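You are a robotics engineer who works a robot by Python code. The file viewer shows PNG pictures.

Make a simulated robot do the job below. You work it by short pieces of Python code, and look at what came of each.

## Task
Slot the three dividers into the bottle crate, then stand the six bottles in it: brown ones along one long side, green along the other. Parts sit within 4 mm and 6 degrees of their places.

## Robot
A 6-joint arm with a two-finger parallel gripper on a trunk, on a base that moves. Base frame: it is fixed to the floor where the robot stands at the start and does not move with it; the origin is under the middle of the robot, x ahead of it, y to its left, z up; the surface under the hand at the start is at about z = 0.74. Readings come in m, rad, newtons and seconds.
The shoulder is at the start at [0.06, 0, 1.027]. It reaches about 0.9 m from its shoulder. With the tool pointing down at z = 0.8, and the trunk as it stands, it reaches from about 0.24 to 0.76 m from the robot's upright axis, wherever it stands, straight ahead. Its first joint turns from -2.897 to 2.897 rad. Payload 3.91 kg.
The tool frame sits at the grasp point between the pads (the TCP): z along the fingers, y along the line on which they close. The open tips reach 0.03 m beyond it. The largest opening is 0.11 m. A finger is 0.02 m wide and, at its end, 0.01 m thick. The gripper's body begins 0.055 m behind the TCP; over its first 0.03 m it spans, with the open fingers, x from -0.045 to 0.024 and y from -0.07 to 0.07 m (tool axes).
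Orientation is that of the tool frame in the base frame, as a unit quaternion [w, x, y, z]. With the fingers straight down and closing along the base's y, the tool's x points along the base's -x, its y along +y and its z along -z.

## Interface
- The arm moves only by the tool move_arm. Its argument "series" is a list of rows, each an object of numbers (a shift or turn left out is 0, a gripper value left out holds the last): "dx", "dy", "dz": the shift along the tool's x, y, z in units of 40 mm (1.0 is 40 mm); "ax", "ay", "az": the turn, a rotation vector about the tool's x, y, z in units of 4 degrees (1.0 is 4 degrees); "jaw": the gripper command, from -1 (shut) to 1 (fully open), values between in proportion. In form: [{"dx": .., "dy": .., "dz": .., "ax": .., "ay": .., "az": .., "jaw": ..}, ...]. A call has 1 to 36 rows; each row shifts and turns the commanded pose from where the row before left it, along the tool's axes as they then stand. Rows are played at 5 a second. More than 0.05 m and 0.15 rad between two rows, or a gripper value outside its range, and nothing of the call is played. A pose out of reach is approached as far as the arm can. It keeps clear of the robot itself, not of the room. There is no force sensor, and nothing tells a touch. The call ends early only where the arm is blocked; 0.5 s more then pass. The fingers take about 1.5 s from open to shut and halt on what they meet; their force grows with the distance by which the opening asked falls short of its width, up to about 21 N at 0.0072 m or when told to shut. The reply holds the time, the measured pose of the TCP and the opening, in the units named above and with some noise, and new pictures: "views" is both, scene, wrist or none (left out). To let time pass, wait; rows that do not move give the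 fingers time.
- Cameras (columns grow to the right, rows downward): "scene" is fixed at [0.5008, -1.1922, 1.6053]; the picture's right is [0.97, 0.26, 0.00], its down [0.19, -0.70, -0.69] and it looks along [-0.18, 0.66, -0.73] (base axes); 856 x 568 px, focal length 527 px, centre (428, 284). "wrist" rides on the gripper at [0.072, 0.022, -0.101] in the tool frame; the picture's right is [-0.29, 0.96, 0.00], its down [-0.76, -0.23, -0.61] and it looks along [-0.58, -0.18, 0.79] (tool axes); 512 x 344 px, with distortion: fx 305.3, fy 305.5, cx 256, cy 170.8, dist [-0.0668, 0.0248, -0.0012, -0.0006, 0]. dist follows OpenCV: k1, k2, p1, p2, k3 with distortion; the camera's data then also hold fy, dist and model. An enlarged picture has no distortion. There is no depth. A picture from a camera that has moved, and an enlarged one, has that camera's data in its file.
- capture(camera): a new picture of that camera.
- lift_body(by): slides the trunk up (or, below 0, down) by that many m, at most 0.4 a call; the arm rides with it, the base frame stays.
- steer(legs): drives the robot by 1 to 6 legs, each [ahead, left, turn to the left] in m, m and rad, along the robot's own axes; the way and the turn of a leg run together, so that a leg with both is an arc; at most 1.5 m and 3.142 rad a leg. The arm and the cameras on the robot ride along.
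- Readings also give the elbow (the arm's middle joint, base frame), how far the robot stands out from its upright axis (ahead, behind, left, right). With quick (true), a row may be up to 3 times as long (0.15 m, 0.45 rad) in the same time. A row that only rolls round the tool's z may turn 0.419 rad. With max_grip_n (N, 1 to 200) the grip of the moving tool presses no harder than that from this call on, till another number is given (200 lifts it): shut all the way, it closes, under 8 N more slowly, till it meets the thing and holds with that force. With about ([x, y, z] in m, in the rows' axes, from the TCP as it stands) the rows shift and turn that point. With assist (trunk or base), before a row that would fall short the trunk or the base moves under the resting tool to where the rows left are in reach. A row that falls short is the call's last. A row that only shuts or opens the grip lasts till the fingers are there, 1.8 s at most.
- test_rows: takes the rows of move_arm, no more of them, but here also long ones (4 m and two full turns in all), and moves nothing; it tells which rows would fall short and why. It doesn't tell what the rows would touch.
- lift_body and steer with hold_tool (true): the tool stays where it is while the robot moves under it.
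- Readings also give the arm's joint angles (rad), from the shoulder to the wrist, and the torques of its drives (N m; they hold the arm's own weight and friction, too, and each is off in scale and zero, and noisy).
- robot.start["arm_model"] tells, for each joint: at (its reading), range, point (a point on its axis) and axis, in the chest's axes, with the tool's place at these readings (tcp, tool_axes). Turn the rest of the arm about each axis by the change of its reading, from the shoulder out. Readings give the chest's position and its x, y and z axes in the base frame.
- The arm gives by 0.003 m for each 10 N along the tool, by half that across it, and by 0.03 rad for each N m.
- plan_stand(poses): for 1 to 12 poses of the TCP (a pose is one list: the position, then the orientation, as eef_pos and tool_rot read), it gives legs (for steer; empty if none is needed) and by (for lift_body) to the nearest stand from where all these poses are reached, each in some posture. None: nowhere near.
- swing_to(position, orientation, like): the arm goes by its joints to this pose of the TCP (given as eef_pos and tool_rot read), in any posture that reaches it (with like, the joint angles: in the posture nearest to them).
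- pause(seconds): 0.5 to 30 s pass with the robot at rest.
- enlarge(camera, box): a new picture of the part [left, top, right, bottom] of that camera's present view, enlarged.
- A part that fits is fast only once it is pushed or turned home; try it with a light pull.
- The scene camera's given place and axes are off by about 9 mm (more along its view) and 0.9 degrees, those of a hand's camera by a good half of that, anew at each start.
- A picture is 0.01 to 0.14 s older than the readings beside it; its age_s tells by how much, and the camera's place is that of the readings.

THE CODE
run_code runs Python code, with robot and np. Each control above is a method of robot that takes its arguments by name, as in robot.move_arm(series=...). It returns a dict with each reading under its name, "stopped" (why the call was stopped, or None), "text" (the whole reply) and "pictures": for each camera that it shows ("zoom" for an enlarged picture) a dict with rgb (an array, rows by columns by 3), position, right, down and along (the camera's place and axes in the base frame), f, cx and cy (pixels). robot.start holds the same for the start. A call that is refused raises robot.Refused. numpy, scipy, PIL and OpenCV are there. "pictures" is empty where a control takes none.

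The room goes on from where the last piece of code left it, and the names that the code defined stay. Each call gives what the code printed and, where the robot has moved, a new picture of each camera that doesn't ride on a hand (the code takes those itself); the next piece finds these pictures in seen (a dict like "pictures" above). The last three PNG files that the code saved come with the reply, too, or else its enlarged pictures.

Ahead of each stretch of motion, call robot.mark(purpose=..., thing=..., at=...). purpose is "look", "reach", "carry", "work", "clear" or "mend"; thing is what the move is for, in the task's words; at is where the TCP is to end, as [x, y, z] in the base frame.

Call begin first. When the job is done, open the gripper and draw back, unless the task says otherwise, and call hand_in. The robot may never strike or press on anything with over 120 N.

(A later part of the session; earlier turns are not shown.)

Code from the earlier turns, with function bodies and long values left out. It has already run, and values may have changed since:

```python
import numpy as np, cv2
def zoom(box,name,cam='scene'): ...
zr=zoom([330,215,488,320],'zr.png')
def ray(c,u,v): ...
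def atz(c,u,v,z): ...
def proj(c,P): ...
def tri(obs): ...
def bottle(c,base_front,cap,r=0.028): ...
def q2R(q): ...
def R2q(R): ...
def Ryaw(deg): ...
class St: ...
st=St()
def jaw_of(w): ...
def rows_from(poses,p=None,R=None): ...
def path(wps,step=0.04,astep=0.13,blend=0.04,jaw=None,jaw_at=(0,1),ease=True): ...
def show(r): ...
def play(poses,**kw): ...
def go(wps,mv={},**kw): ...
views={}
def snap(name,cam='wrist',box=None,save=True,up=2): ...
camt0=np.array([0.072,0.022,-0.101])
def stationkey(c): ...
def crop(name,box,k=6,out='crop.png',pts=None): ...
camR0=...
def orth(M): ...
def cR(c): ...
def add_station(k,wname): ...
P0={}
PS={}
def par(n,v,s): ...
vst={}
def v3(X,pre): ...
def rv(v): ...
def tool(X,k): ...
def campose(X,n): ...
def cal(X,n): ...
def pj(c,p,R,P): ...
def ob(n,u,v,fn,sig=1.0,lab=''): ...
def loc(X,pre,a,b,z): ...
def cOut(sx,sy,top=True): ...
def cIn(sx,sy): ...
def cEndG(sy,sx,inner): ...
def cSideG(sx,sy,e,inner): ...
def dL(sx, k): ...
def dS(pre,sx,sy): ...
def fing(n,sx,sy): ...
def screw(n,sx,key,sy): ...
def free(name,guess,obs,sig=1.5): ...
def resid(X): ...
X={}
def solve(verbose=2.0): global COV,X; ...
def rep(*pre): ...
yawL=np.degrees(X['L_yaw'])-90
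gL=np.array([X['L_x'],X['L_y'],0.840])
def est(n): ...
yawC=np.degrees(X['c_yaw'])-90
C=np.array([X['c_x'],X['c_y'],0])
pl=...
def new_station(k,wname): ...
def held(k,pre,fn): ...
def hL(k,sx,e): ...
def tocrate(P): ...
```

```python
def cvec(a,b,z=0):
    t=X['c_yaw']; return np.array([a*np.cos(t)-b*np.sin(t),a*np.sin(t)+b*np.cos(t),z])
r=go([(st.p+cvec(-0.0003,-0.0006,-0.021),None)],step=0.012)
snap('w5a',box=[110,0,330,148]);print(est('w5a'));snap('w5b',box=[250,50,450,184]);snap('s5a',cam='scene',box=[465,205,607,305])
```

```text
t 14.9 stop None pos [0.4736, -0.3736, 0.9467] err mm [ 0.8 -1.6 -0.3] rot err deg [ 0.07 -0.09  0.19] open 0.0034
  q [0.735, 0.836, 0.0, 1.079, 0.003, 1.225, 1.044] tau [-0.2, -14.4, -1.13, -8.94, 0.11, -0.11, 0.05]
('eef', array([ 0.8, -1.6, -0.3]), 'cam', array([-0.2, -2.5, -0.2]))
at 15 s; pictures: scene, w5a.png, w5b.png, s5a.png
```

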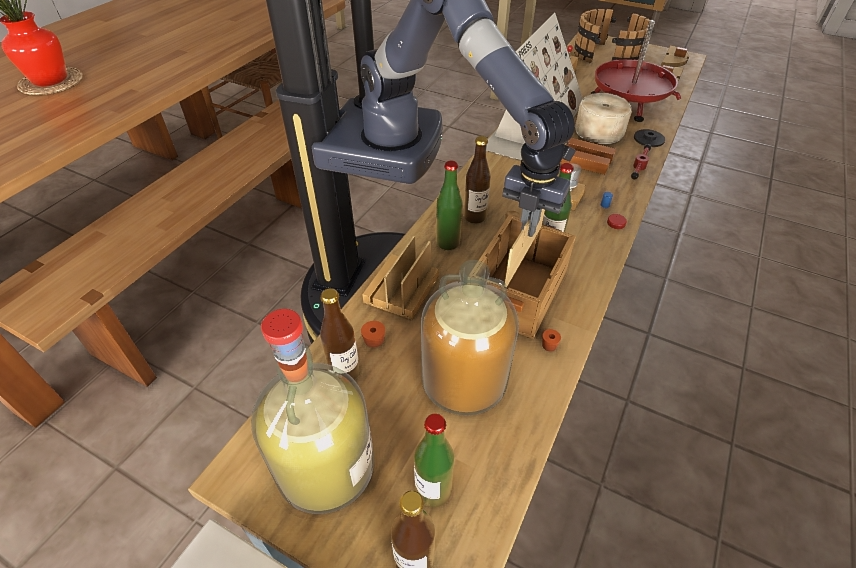

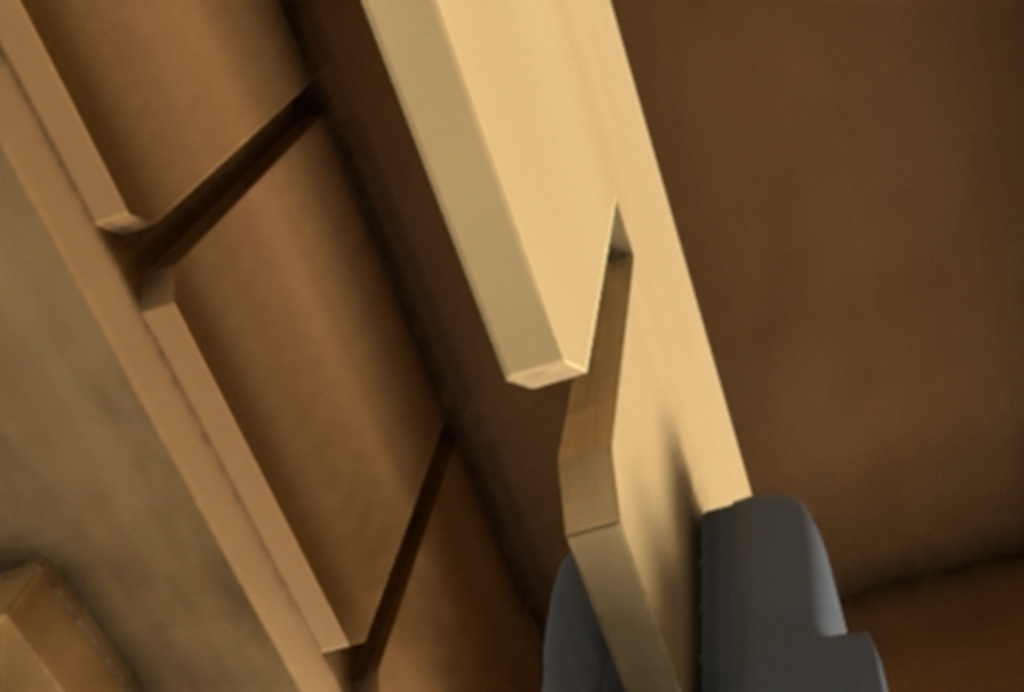

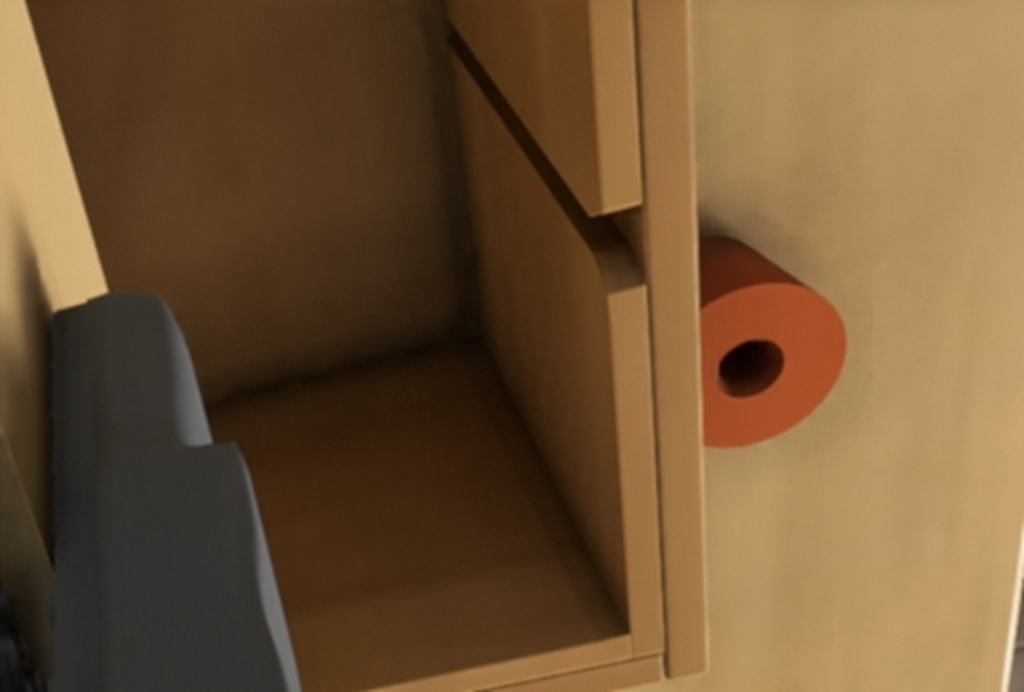

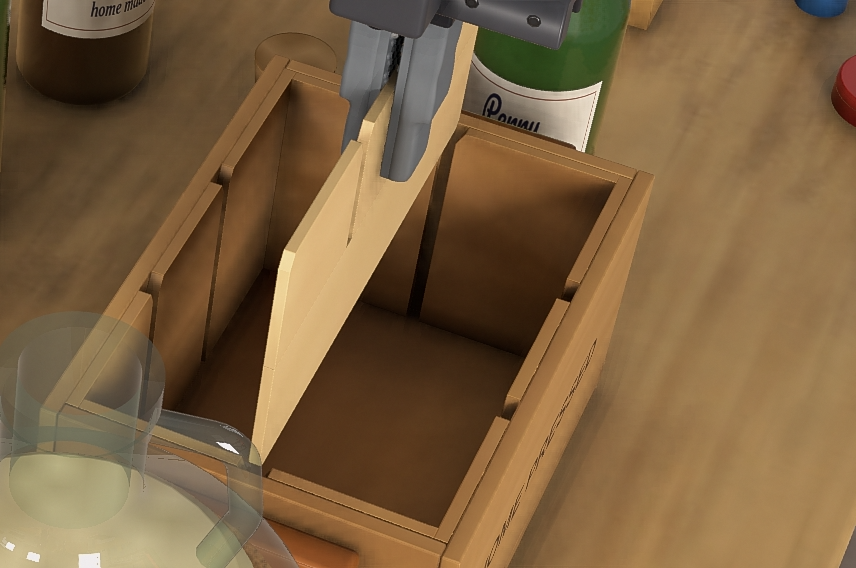

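```python
new_station(5,'w5a')
for n,u,v,a in [('w5a',95,224,(-1,1,1,0)),('w5a',130,212,(-1,1,1,1)),('w5a',142,313,(-1,1,-1,0)),('w5a',175,303,(-1,1,-1,1)),('w5a',323,653,(-1,-1,1,0)),('w5a',352,647,(-1,-1,1,1)),
  ('w5b',642,205,(1,-1,1,0)),('w5b',601,214,(1,-1,1,1)),('w5b',647,285,(1,-1,-1,0)),('w5b',609,294,(1,-1,-1,1))]:
    ob(n,u,v,cSideG(*a),1,'sg')
ob('w5b',708,671,cOut(1,-1),lab='C');ob('w5b',630,633,cIn(1,-1),lab='Ci')
for n,k,e,a,b in [('s5a',5,-1,(362,120),(374,123)),('s5a',5,-2,(350,140),(362,144)),('s5a',5,-3,(283,249),(296,253))]:
    ob(n,*a,hL(k,-1,e),1,f'h{e}');ob(n,*b,hL(k,1,e),1,f'h{e}')
ob('s5a',249,461,held(5,'h_',lambda X:[-X['L_b'],-X['d_t'],X['d_H']]),1.5,'hb');ob('s5a',261,465,held(5,'h_',lambda X:[-X['L_b'],X['d_t'],X['d_H']]),1.5,'hb')
ob('s5a',534,21,screw('s5a',-1,'k_a',1),1,'screw')
solve(); rep('c_','tz');rep('L_','d_');rep('h_');rep('st5')
for s in (-1,1):
    for z in (0,X['d_H']): print(s,z,tocrate(held(5,'h_',lambda X:[s*X['L_b'],0,z])(X)))
print(tool(X,5)[0]-st.p)
crop('s5a',(210,420,310,510),8,'crop.png')
```

```text
rms 0.5862208477113627 n 210
   s4a Ai [290.  81.] [ 1.6 -2. ]
c_x 0.4739±0.5; c_y -0.3724±0.5; c_yaw -0.2117±1.6; c_top 0.8530±1.1; c_a 0.0773±0.2; c_b 0.1115±0.3; c_w 0.0064±0.1; c_l 0.0050±0.1; c_m 0.0058±0.1; c_g 0.0341±0.1; tz 0.7437±1.7
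L_x 0.1848±0.6; L_y -0.4304±0.6; L_yaw -0.1479±1.9; d_top 0.8454±1.1; d_t 0.0020±0.0; L_h 0.1014±0.3; L_m 0.0059±0.0; d_H 0.0971±1.0; L_b 0.1035±0.9
h_x 0.0002±0.2; h_y -0.0001±0.1; h_z -0.0072±1.0; h_rx -0.0051±2.4; h_ry -0.0029±3.9; h_rz -0.0016±2.1
st5_x 0.0000±0.5; st5_rx 0.0001±1.3; st5_y 0.0004±0.5; st5_ry 0.0002±1.1; st5_z -0.0005±0.5; st5_rz -0.0006±1.1
-1 0 [  -0.2785 -104.6365  100.4789]
-1 0.09713308205172957 [   0.2886 -104.732     3.3476]
1 0 [ -0.9459 102.2639 100.2715]
1 0.09713308205172957 [ -0.3788 102.1683   3.1402]
[ 0.0003 -0.0016 -0.0008]
at 15 s; pictures: crop.png
```

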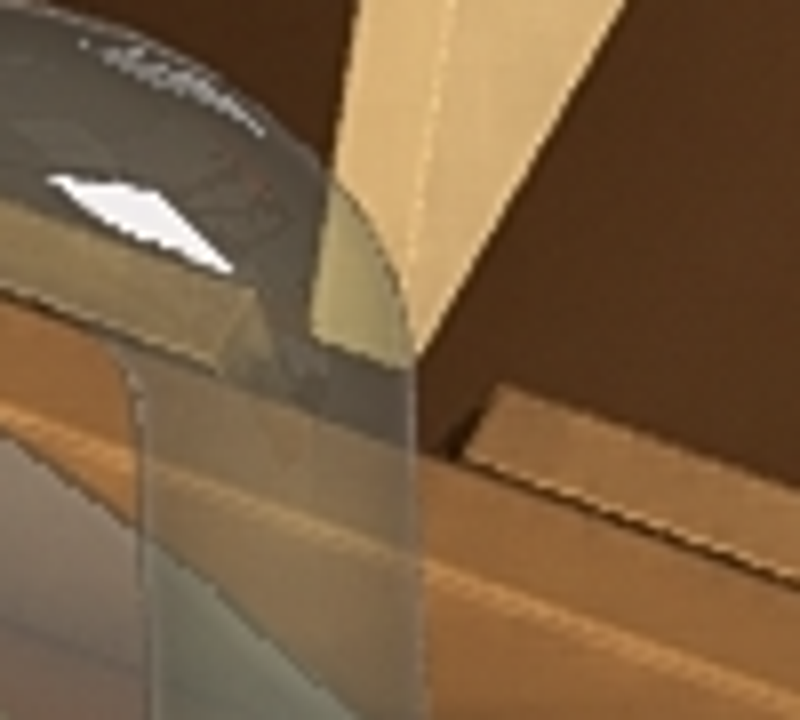

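```python
p=st.p.copy();R=st.R
r=play([(p+cvec(0.0002,0.0012,-0.0005),R,None),(p+cvec(0.0002,0.0012,-0.002),R,None),(p+cvec(0.0002,0.0012,-0.006),R,None),(p+cvec(0.0002,0.0012,-0.011),R,None),(p+cvec(0.0002,0.0012,-0.017),R,None)])
snap('w6a',box=[110,0,330,148]);print(est('w6a'));snap('s6a',cam='scene',box=[465,205,607,305])
```

```text
t 16.5 stop None pos [0.4745, -0.3721, 0.9296] err mm [ 1.2 -1.2 -0.4] rot err deg [ 0.07 -0.09  0.19] open 0.0034
  q [0.733, 0.859, 0.0, 1.096, 0.003, 1.185, 1.045] tau [-0.28, -14.11, -1.1, -8.89, 0.08, -0.11, 0.07]
('eef', array([ 1.2, -1.2, -0.4]), 'cam', array([ 0.3, -0.9, -1.4]))
at 17 s; pictures: scene, w6a.png, s6a.png
```

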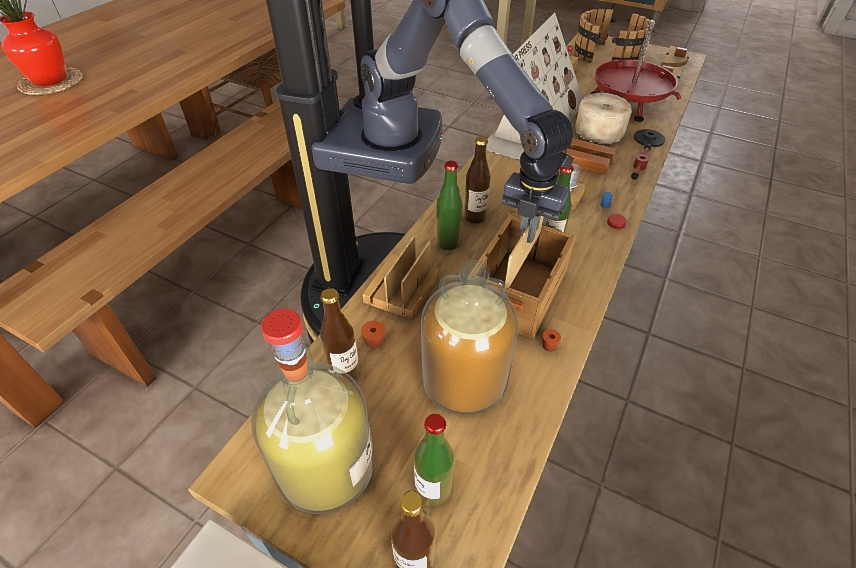

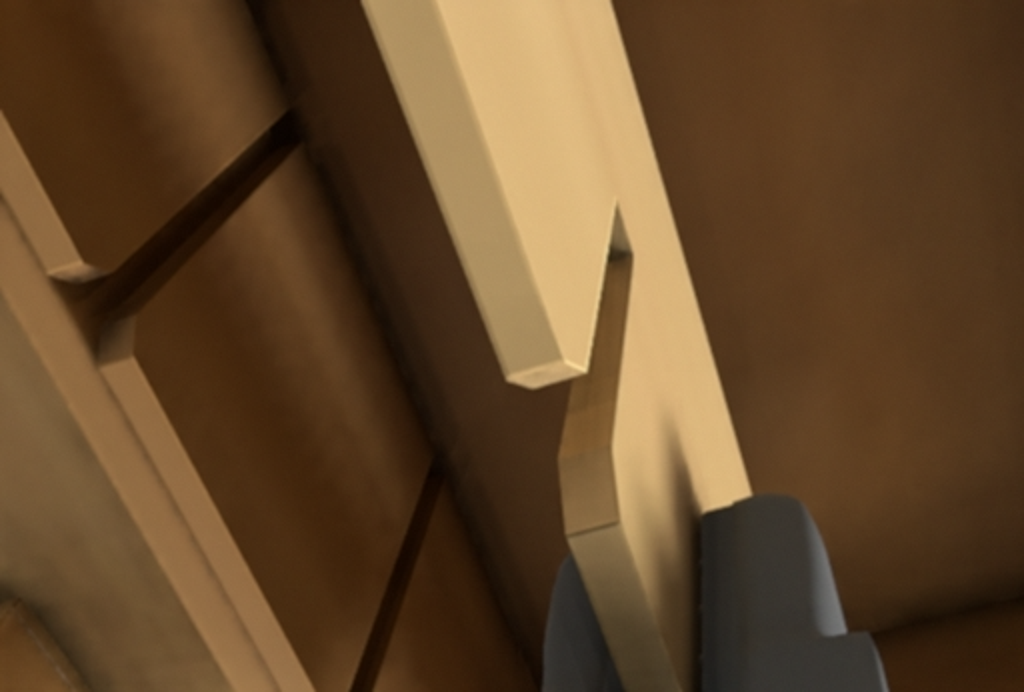

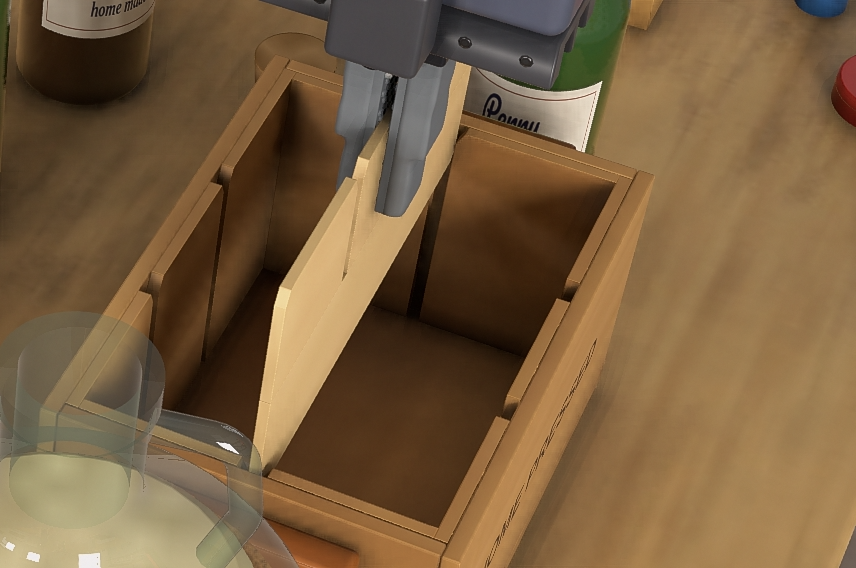

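```python
def onplane(c,u,v,P,n):
    o,d=ray(c,u,v); return o+d*((P-o)@n)/(d@n)
Cc=np.array([X['c_x'],X['c_y'],0]); bi=X['c_b']-X['c_w']-X['c_l']; ai=X['c_a']-X['c_w']-X['c_l']
fl=[onplane(cal(X,'s4a'),413,317,Cc+cvec(0,bi),cvec(0,1)), onplane(cal(X,'w1b'),371/2,316/2,Cc+cvec(0,-bi),cvec(0,1)), onplane(cal(X,'w1b'),671/2,207/2,Cc+cvec(ai,0),cvec(1,0)),onplane(cal(X,'w1a'),586/2,535/2,Cc+cvec(ai,0),cvec(1,0))]
for f in fl: print(f,tocrate(f))
zf=np.median([f[2] for f in fl]); ztcp=zf+X['d_H']+X['h_z']; print('floor',zf,'tcp home',ztcp)
assert 0.835<ztcp<0.85
robot.mark(purpose='work',thing='long divider',at=[st.p[0],st.p[1],ztcp])
p=st.p.copy(); p[2]=ztcp-0.0005
pl=path([(p+[0,0,0.006],None)],step=0.014)+[(p+[0,0,0.002],st.R,None),(p,st.R,None)]
r=play(pl)
snap('w7a',box=[110,0,330,148]);print(est('w7a'));snap('s7a',cam='scene',box=[465,205,607,305])
```

```text
[ 0.4953 -0.2746  0.7528] [   0.4039  100.1125 -100.2225]
[ 0.4535 -0.4705  0.7541] [   0.7049 -100.1125  -98.9344]
[ 0.5312 -0.4196  0.7572] [ 65.9218 -34.0424 -95.8483]
[ 0.5455 -0.353   0.7553] [ 65.9218  34.0631 -97.7165]
floor 0.7547193641987079 tcp home 0.8446742809232519
t 18.8 stop None pos [0.4741, -0.3732, 0.8431] err mm [ 0.8 -2.3 -1.1] rot err deg [ 0.07 -0.09  0.19] open 0.0034
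  q [0.733, 0.986, 0.0, 1.145, 0.003, 1.009, 1.045] tau [-0.24, -14.81, -1.13, -7.69, 0.16, -0.12, 0.04]
('eef', array([ 0.8, -2.3, -1.1]), 'cam', array([ 0.5, -1.7, -0.8]))
at 19 s; pictures: scene, w7a.png, s7a.png
```

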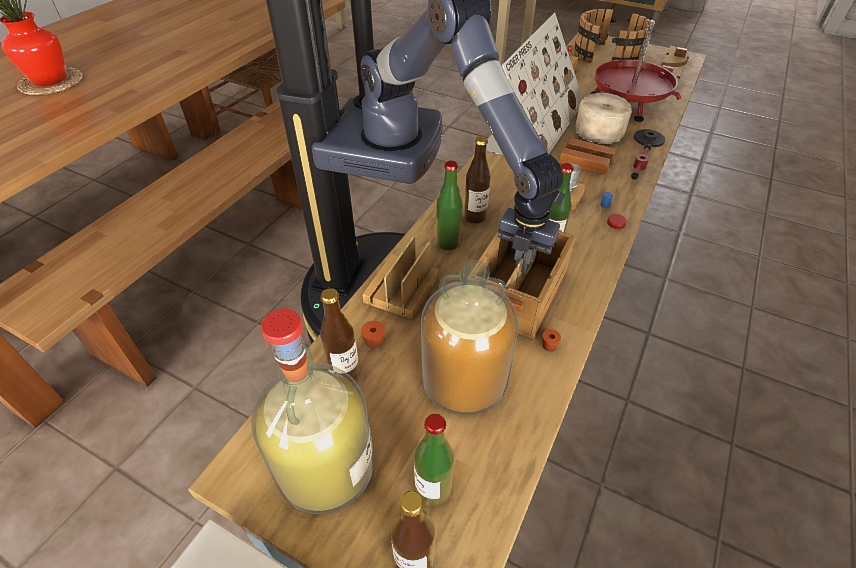

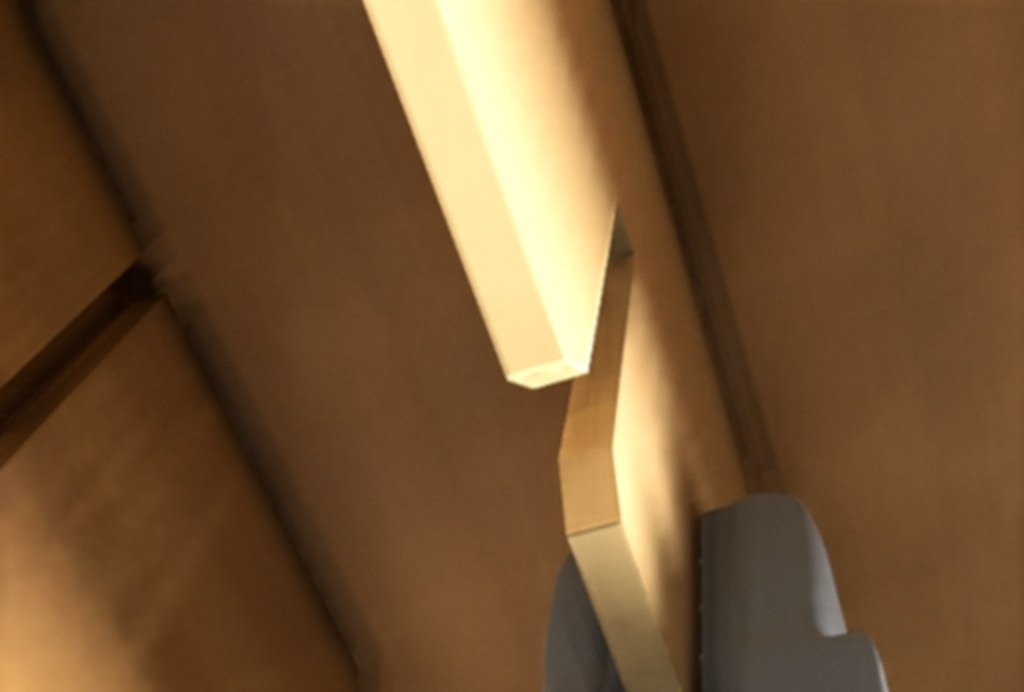

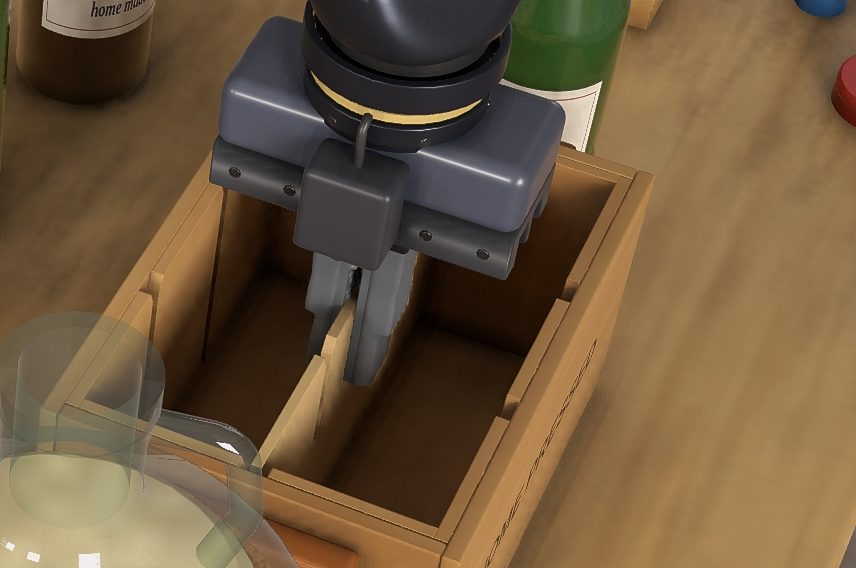

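```python
p=st.p.copy()
r=play([(p+[0,0,-0.0015],st.R,None),(p+[0,0,-0.003],st.R,None)])
snap('w8a',box=[110,0,330,148]);print(est('w8a'));snap('s8a',cam='scene',box=[465,205,607,305])
```

```text
t 19.4 stop None pos [0.4745, -0.3728, 0.8428] err mm [ 1.2 -1.9  1.6] rot err deg [ 0.07 -0.09  0.19] open 0.0034
  q [0.731, 0.988, 0.0, 1.143, 0.002, 1.009, 1.049] tau [-0.59, -12.12, -1.15, -6.43, 0.17, -0.2, 0.09]
('eef', array([ 1.2, -1.9,  1.6]), 'cam', array([ 0.7, -1.2,  1.8]))
at 19 s; pictures: scene, w8a.png, s8a.png
```

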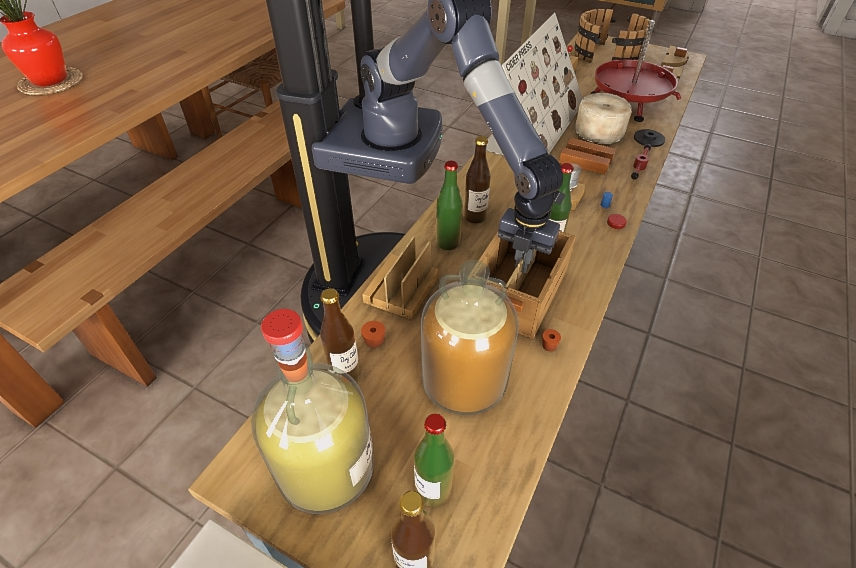

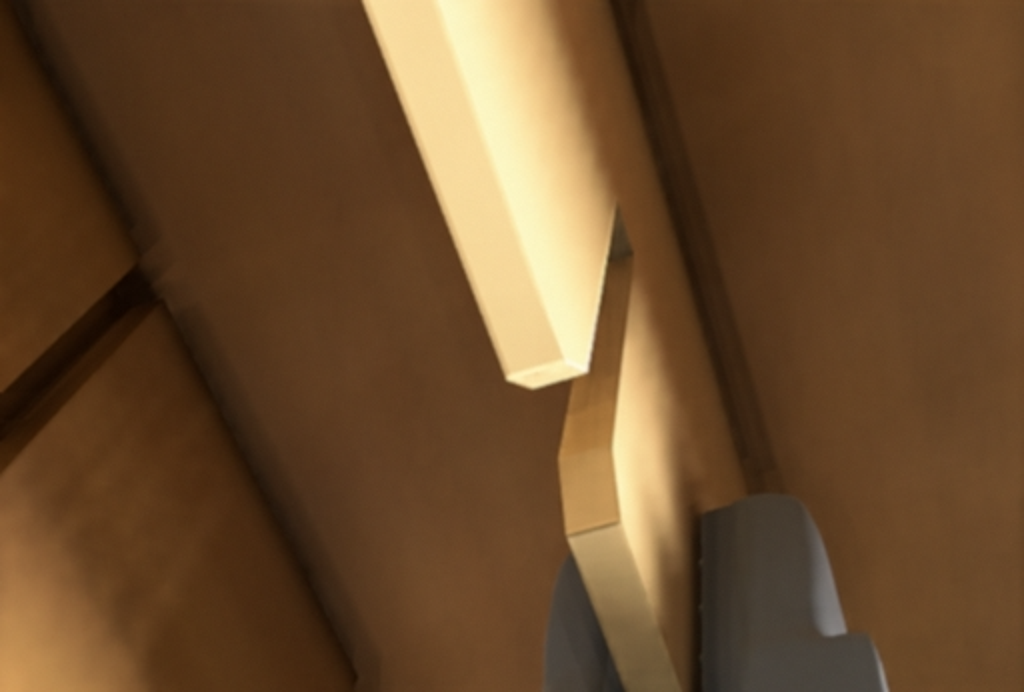

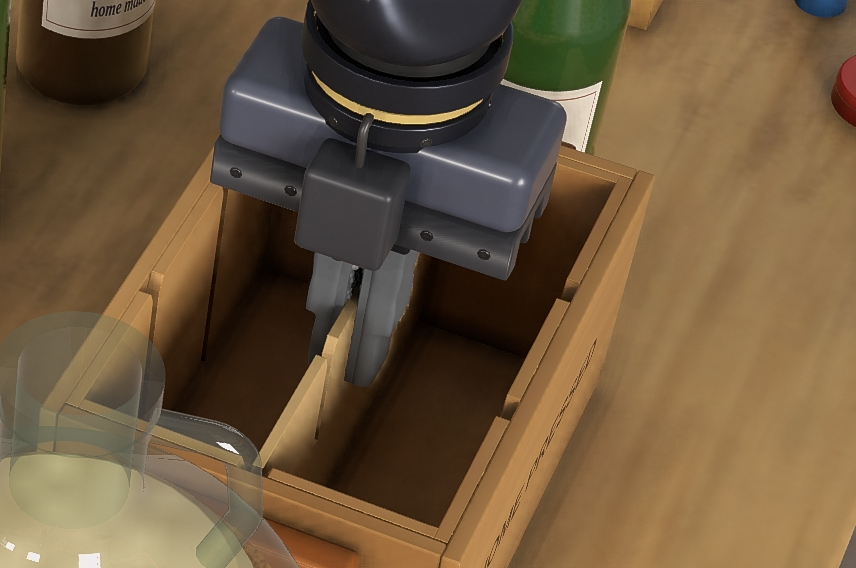

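```python
c=snap('s8r',cam='scene',box=[330,215,488,320],save=False)
def shift(a,b,box):
    A=cv2.cvtColor(a,cv2.COLOR_RGB2GRAY).astype(np.float32)[box[1]:box[3],box[0]:box[2]];B=cv2.cvtColor(b,cv2.COLOR_RGB2GRAY).astype(np.float32)[box[1]:box[3],box[0]:box[2]]
    W=np.eye(2,3,dtype=np.float32)
    cc,W=cv2.findTransformECC(A,B,W,cv2.MOTION_TRANSLATION,(3,100,1e-5),None,3); return np.round(W[:,2],2),round(cc,3)
sh=[shift(zr['rgb'],c['rgb'],b) for b in [(505,120,570,190),(365,350,430,410),(400,490,480,560)]]; print(sh)
assert max(np.abs(s[0]).max() for s in sh)<4
yawN=np.degrees(X['N_yaw'])-90
gN=loc(X,'N_',0,-0.019,0.840)+np.array([-0.0005,0.0005,0])
robot.mark(purpose='clear',thing='long divider',at=(st.p+[0,0,0.06]).tolist())
p=st.p.copy()
pl=[(p,st.R,jaw_of(0.024))]
full=path([(p+[0,0,0.085],None),(gN+[0,0,0.085],Ryaw(yawN)),(gN,None)],step=0.035,blend=0.03)
k=next(i for i,f in enumerate(full) if f[0][2]>p[2]+0.055)+1
robot.mark(purpose='reach',thing='short divider',at=gN.tolist())
r=play(pl+full+[(gN,Ryaw(yawN),None),(gN,Ryaw(yawN),-1.0)])
snap('w9a',box=[170,0,390,148]);print(est('w9a'));snap('s9',cam='scene',box=[330,205,488,310])
```

```text
[(array([1.7 , 0.62], dtype=float32), 0.965), (array([1.47, 0.48], dtype=float32), 0.967), (array([1.39, 0.71], dtype=float32), 0.977)]
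t 24.0 stop None pos [0.2567, -0.4603, 0.8404] err mm [-0.1 -0.3  0.4] rot err deg [ 0.4  -0.11 -0.05] open 0.0034
  q [1.168, 0.876, 0.0, 1.386, 0.005, 0.88, 0.552] tau [0.16, -13.34, -1.18, -6.85, 0.11, 0.0, 0.01]
('eef', array([-0.1, -0.3,  0.4]), 'cam', array([-1.3, -0.4,  0.2]))
at 24 s; pictures: scene, w9a.png, s9.png
```

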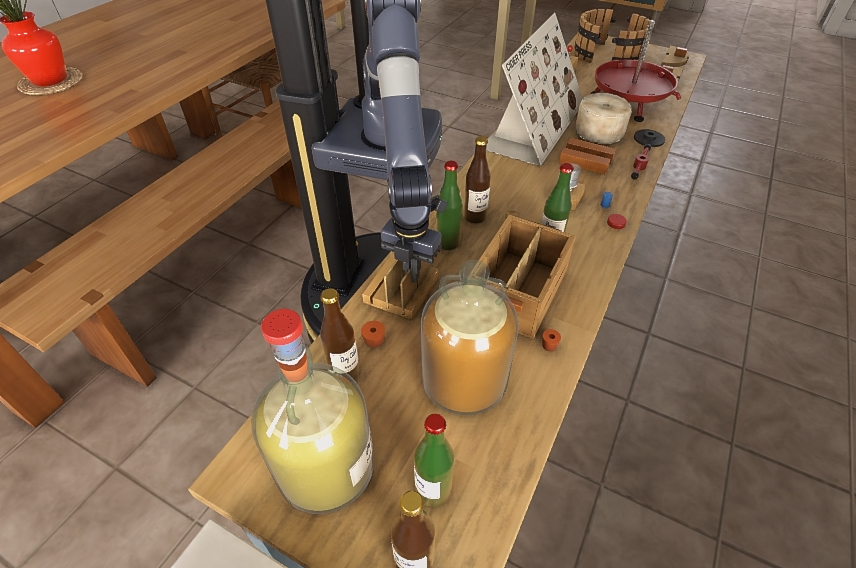

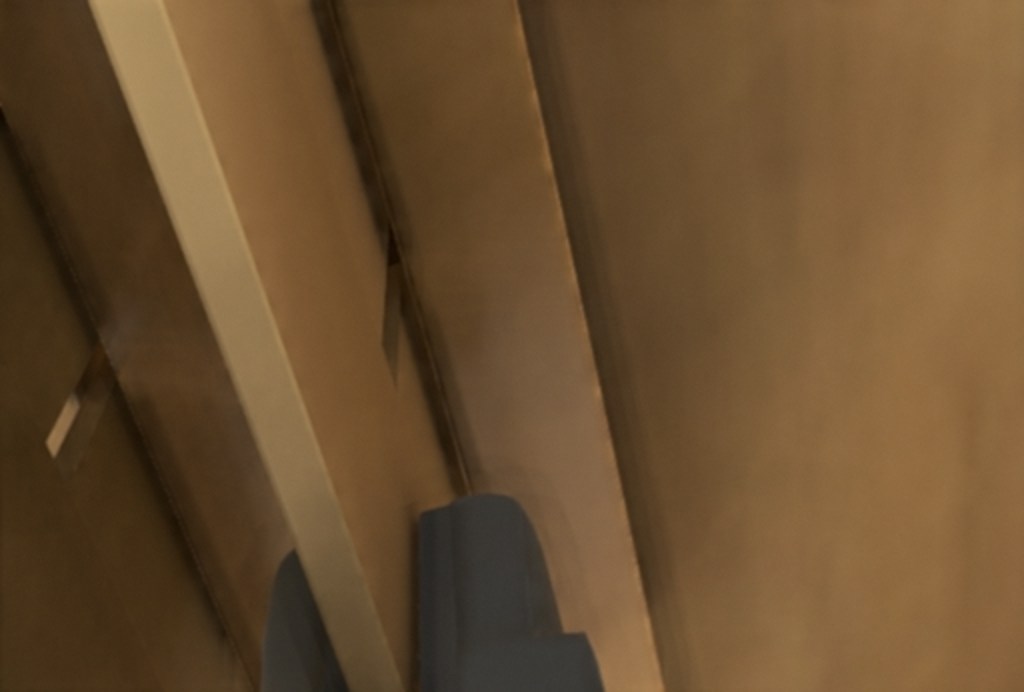

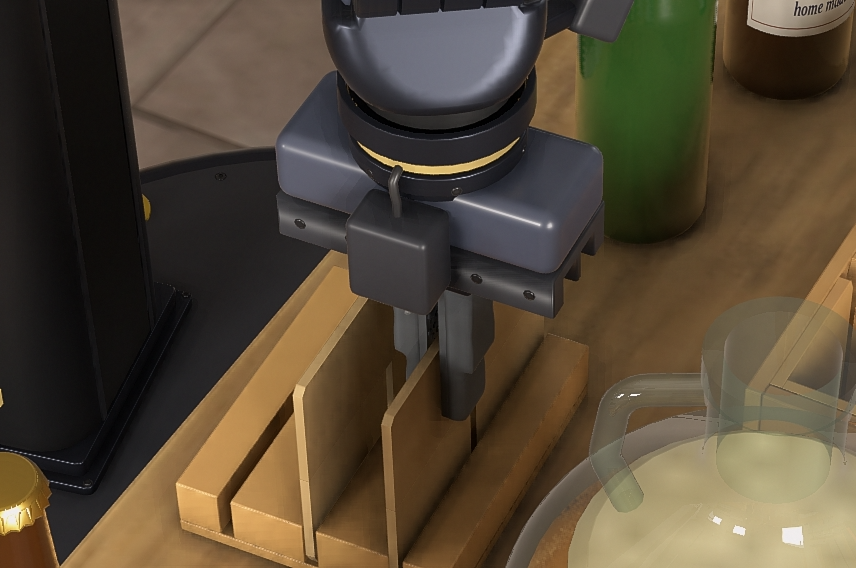

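```python
yawS=np.degrees(X['c_yaw'])
T=loc(X,'c_',0.019,X['c_g'],0)+np.array([-0.0003,0.001,0])
robot.mark(purpose='carry',thing='short divider',at=[T[0],T[1],0.845])
pl=path([(gN+[0,0,0.148],None),(T+[0,0,0.988],Ryaw(yawS)),(T+[0,0,0.953],None)],step=0.033,blend=0.03)
r=play(pl+[(pl[-1][0],pl[-1][1],None)])
snap('w10');print(est('w10'));snap('w10a',box=[150,0,370,148]);snap('s10a',cam='scene',box=[465,190,623,295])
```

```text
t 28.6 stop None pos [0.4993, -0.3424, 0.9568] err mm [ 0.  -0.3  3.8] rot err deg [-0.01 -0.11  0.19] open 0.0031
  q [0.661, 0.827, 0.0, 1.061, 0.0, 1.25, -0.454] tau [-1.18, -10.74, -1.12, -7.37, 0.47, -0.88, 0.01]
('eef', array([ 0. , -0.3,  3.8]), 'cam', array([-0.1, -0.3,  3.1]))
at 29 s; pictures: scene, w10.png, w10a.png, s10a.png
```

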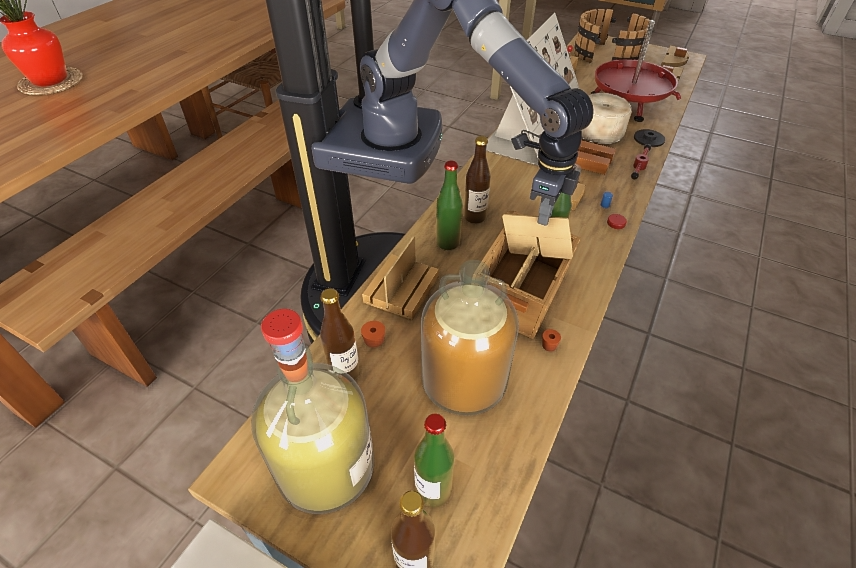

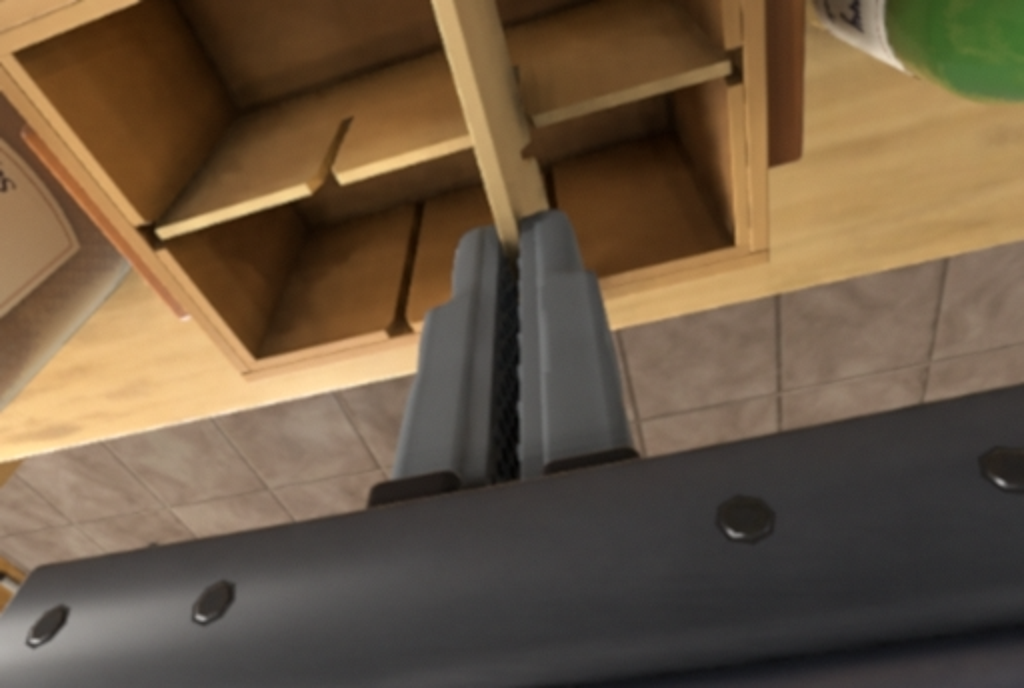

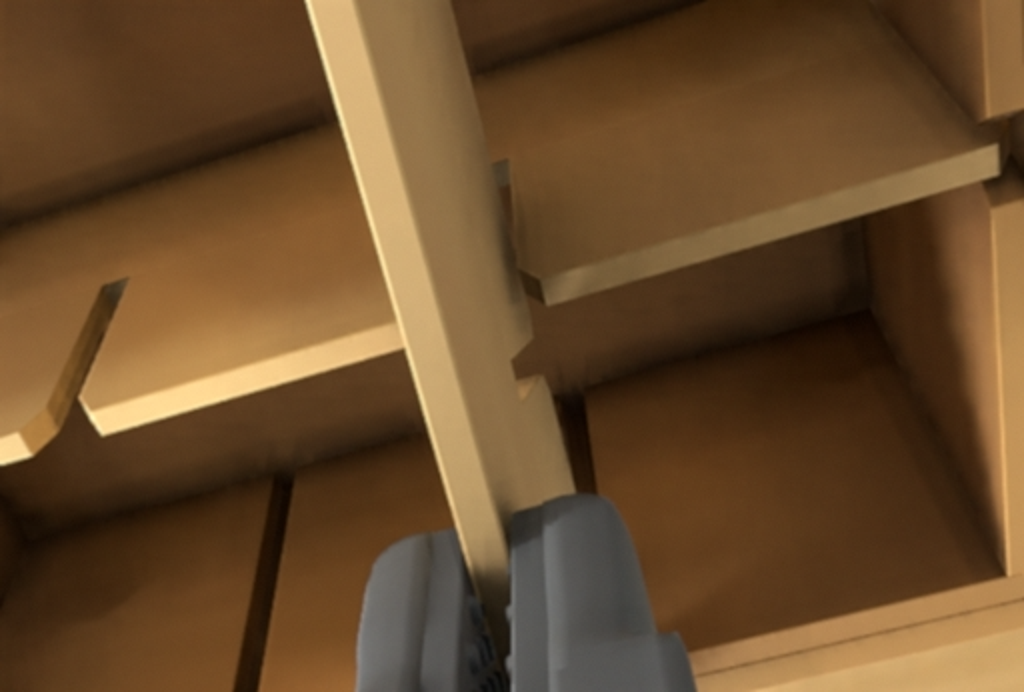

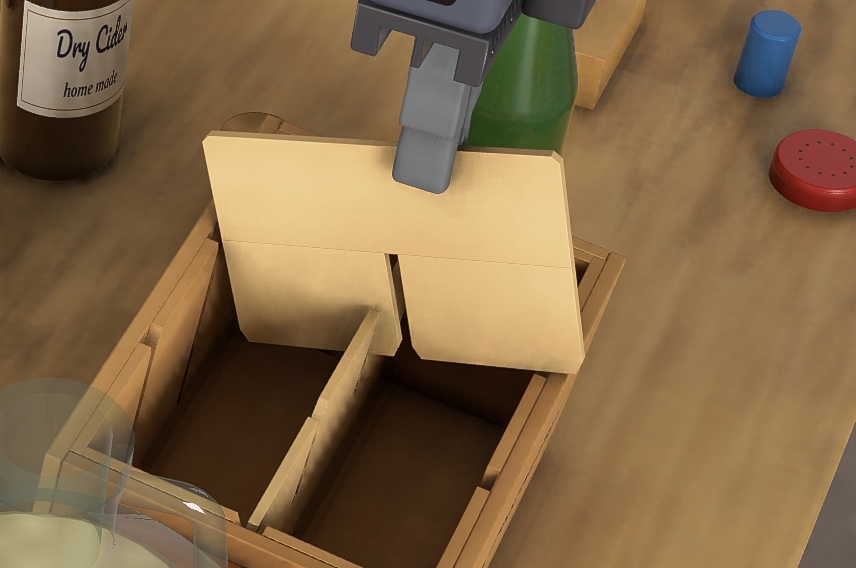

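```python
c=snap('s10r',cam='scene',box=[330,215,488,320])
for b in [(420,95,480,170),(275,310,330,380),(400,490,480,560),(570,100,720,200)]:
    try: print(b,shift(views['s8r']['rgb'],c['rgb'],b))
    except Exception as e: print(b,'fail')
c=snap('s10b',cam='scene',box=[465,205,607,305])
for b in [(600,160,670,230),(30,380,120,460),(400,500,480,565)]:
    try: print(b,shift(views['s8a']['rgb'],c['rgb'],b))
    except Exception as e: print(b,'fail')
snap('s10c',cam='scene',box=[480,150,622,244])
```

```text
(420, 95, 480, 170) (array([-0.74,  0.43], dtype=float32), 0.888)
(275, 310, 330, 380) (array([-0.47, -0.31], dtype=float32), 0.938)
(400, 490, 480, 560) (array([-0.81, -2.46], dtype=float32), 0.861)
(570, 100, 720, 200) (array([-0.32, -0.57], dtype=float32), 0.987)
(600, 160, 670, 230) fail
(30, 380, 120, 460) (array([3.93, 0.93], dtype=float32), 0.575)
(400, 500, 480, 565) (array([14.74,  2.11], dtype=float32), 0.705)
at 29 s; pictures: s10r.png, s10b.png, s10c.png
```

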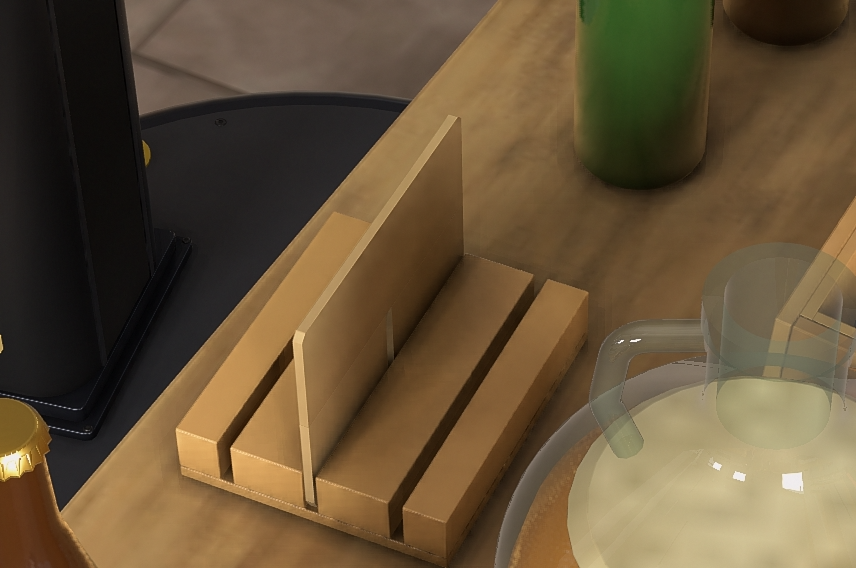

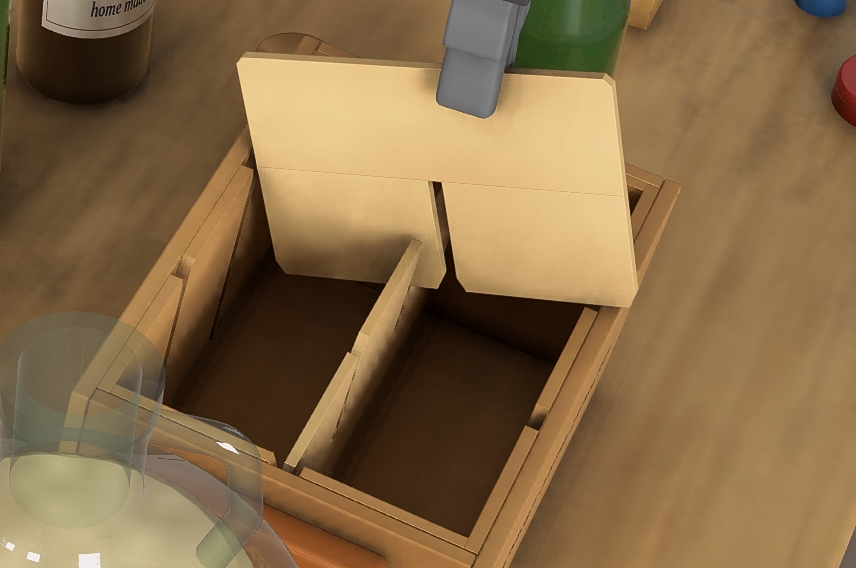

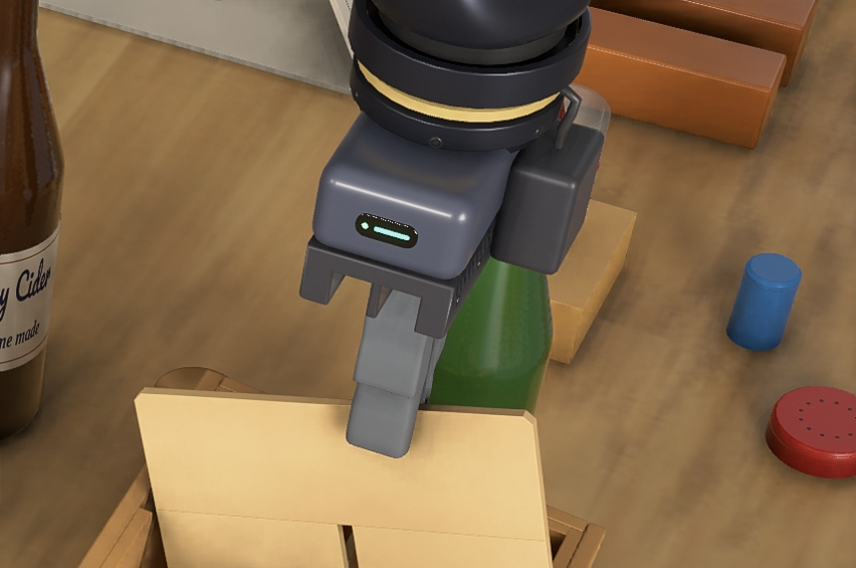

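```python
new_station(9,'w9a');new_station(10,'w10')
for k in P0: X.setdefault(k,P0[k])
def intool(n,k,u,v,y=-0.002):
    p,R=tool(X,k); P=onplane(cal(X,n),u,v,p+R[:,1]*y,R[:,1]); return R.T@(P-p)
pts=dict(TL=(243,57),TL2=(237,65),TR=(606,78),TR2=(613,87),BR2=(636,294),BR=(629,306),slotR=(466,292),slotR2=(456,279),slotTR=(440,182),slotTL=(428,181),slotL2=(442,277),slotL=(436,288),BL=(286,274),BL2=(276,262),fL=(437,106),fR=(492,119))
for k,(u,v) in pts.items(): print(k,np.round(intool('s10b',10,u,v)*1000,1))
print('at grasp')
for k,(u,v) in dict(T=(396,424),T2=(392,432),slotT=(473,391)).items():
    print(k,np.round(intool('s9',9,u,v,0.002)*1000,1))
for k,(u,v) in dict(s1=(381,347),s2=(397,385)).items():
    print(k,np.round(intool('w9a',9,u/2,v/2,0.002)*1000,1))
cs=cal(X,'s10b')
for k,(u,v) in dict(B=(681,184),Ci=(466,537),D=(72,390),Di=(113,384),A=(303,34)).items(): print(k,tocrate(atz(cs,u,v,X['c_top'])))
```

```text
TL [84.6 -2.  44.1]
TL2 [86.5 -2.  48.6]
TR [-44.5  -2.    4.9]
TR2 [-47.6  -2.    7.7]
BR2 [-73.7  -2.   93.9]
BR [-72.4  -2.  100.4]
slotR [-13.6  -2.  119.2]
slotR2 [ -8.9  -2.  114.6]
slotTR [ 4.3 -2.  72. ]
slotTL [ 8.7 -2.  73.3]
slotL2 [ -3.6  -2.  115.9]
slotL [ -2.3  -2.  122.1]
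BL [ 55.7  -2.  140.1]
BL2 [ 60.4  -2.  135.8]
fL [10.9 -2.  38.7]
fR [-9.3 -2.  36.9]
at grasp
T [-45.7   2.    0.6]
T2 [-49.2   2.    1.6]
slotT [20.8  2.  45.3]
s1 [21.9  2.  43.6]
s2 [16.3  2.  47.2]
B [ 88.1042 111.1303   0.    ]
Ci [  75.5429 -100.0296   -0.    ]
D [-71.2997 -98.5563   0.    ]
Di [-59.6605 -88.9778   0.    ]
A [-72.2504 128.7968   0.    ]
at 29 s; pictures: none, as the robot has not moved
```

```python
th=np.radians(16.9); bt=np.array([-0.0082,0,0.1204])
Rs0=Ryaw(yawS)
def pose_b(b,phi,R0_=None,bt_=None):
    R=(Rs0 if R0_ is None else R0_)@rv([0,phi,0]); return b-R@(bt if bt_ is None else bt_),R
b0=st.p+st.R@bt
b1=b0+cvec(-0.010,0,0.002)
bT=loc(X,'c_',0,X['c_g'],0.872)+np.array([0,0.0005,0])
b2=b1.copy(); b2[2]=0.862
pl=[(*pose_b(b0+(b1-b0)*f,0),None) for f in (0.2,0.45,0.7,0.9,1.0)]
pl+=[(*pose_b(b1+(b2-b1)*f,0),None) for f in (0.1,0.25,0.5,0.8)]
pl+=[(*pose_b(b2+(bT-b2)*f,th*f),None) for f in (0.05,0.2,0.4,0.6,0.8,0.93,1.0)]
print(robot.test_rows(series=rows_from(pl))['text'])
robot.mark(purpose='mend',thing='short divider',at=pl[-1][0].tolist())
r=play(pl)
snap('w11');print(est('w11'));snap('w11a',box=[150,0,370,148],save=False);c=snap('s11b',cam='scene',box=[465,205,607,305]);snap('s11a',cam='scene',box=[465,170,653,295])
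for b in [(600,160,670,230),(30,380,120,460),(400,500,480,565)]:
    try: print(b,shift(views['s8a']['rgb'],c['rgb'],b))
    except Exception as e: print(b,'fail')
```

```text
every row is in reach
t 32.3 stop None pos [0.5085, -0.3461, 0.9881] err mm [ 0.9 -1.8 -1.5] rot err deg [-0.02  0.1   0.18] open 0.0031
  q [0.614, 0.995, 0.0, 0.681, -0.119, 1.738, -0.407] tau [-0.06, -16.59, -1.14, -9.11, -0.12, 0.31, 0.06]
('eef', array([ 0.9, -1.8, -1.5]), 'cam', array([ 0.5, -2.1, -1.4]))
(600, 160, 670, 230) (array([ 3.9 , -4.27], dtype=float32), 0.702)
(30, 380, 120, 460) (array([ 0.12, -0.03], dtype=float32), 0.994)
(400, 500, 480, 565) (array([ 0.12, -0.01], dtype=float32), 0.997)
at 32 s; pictures: scene, w11.png, s11b.png, s11a.png
```

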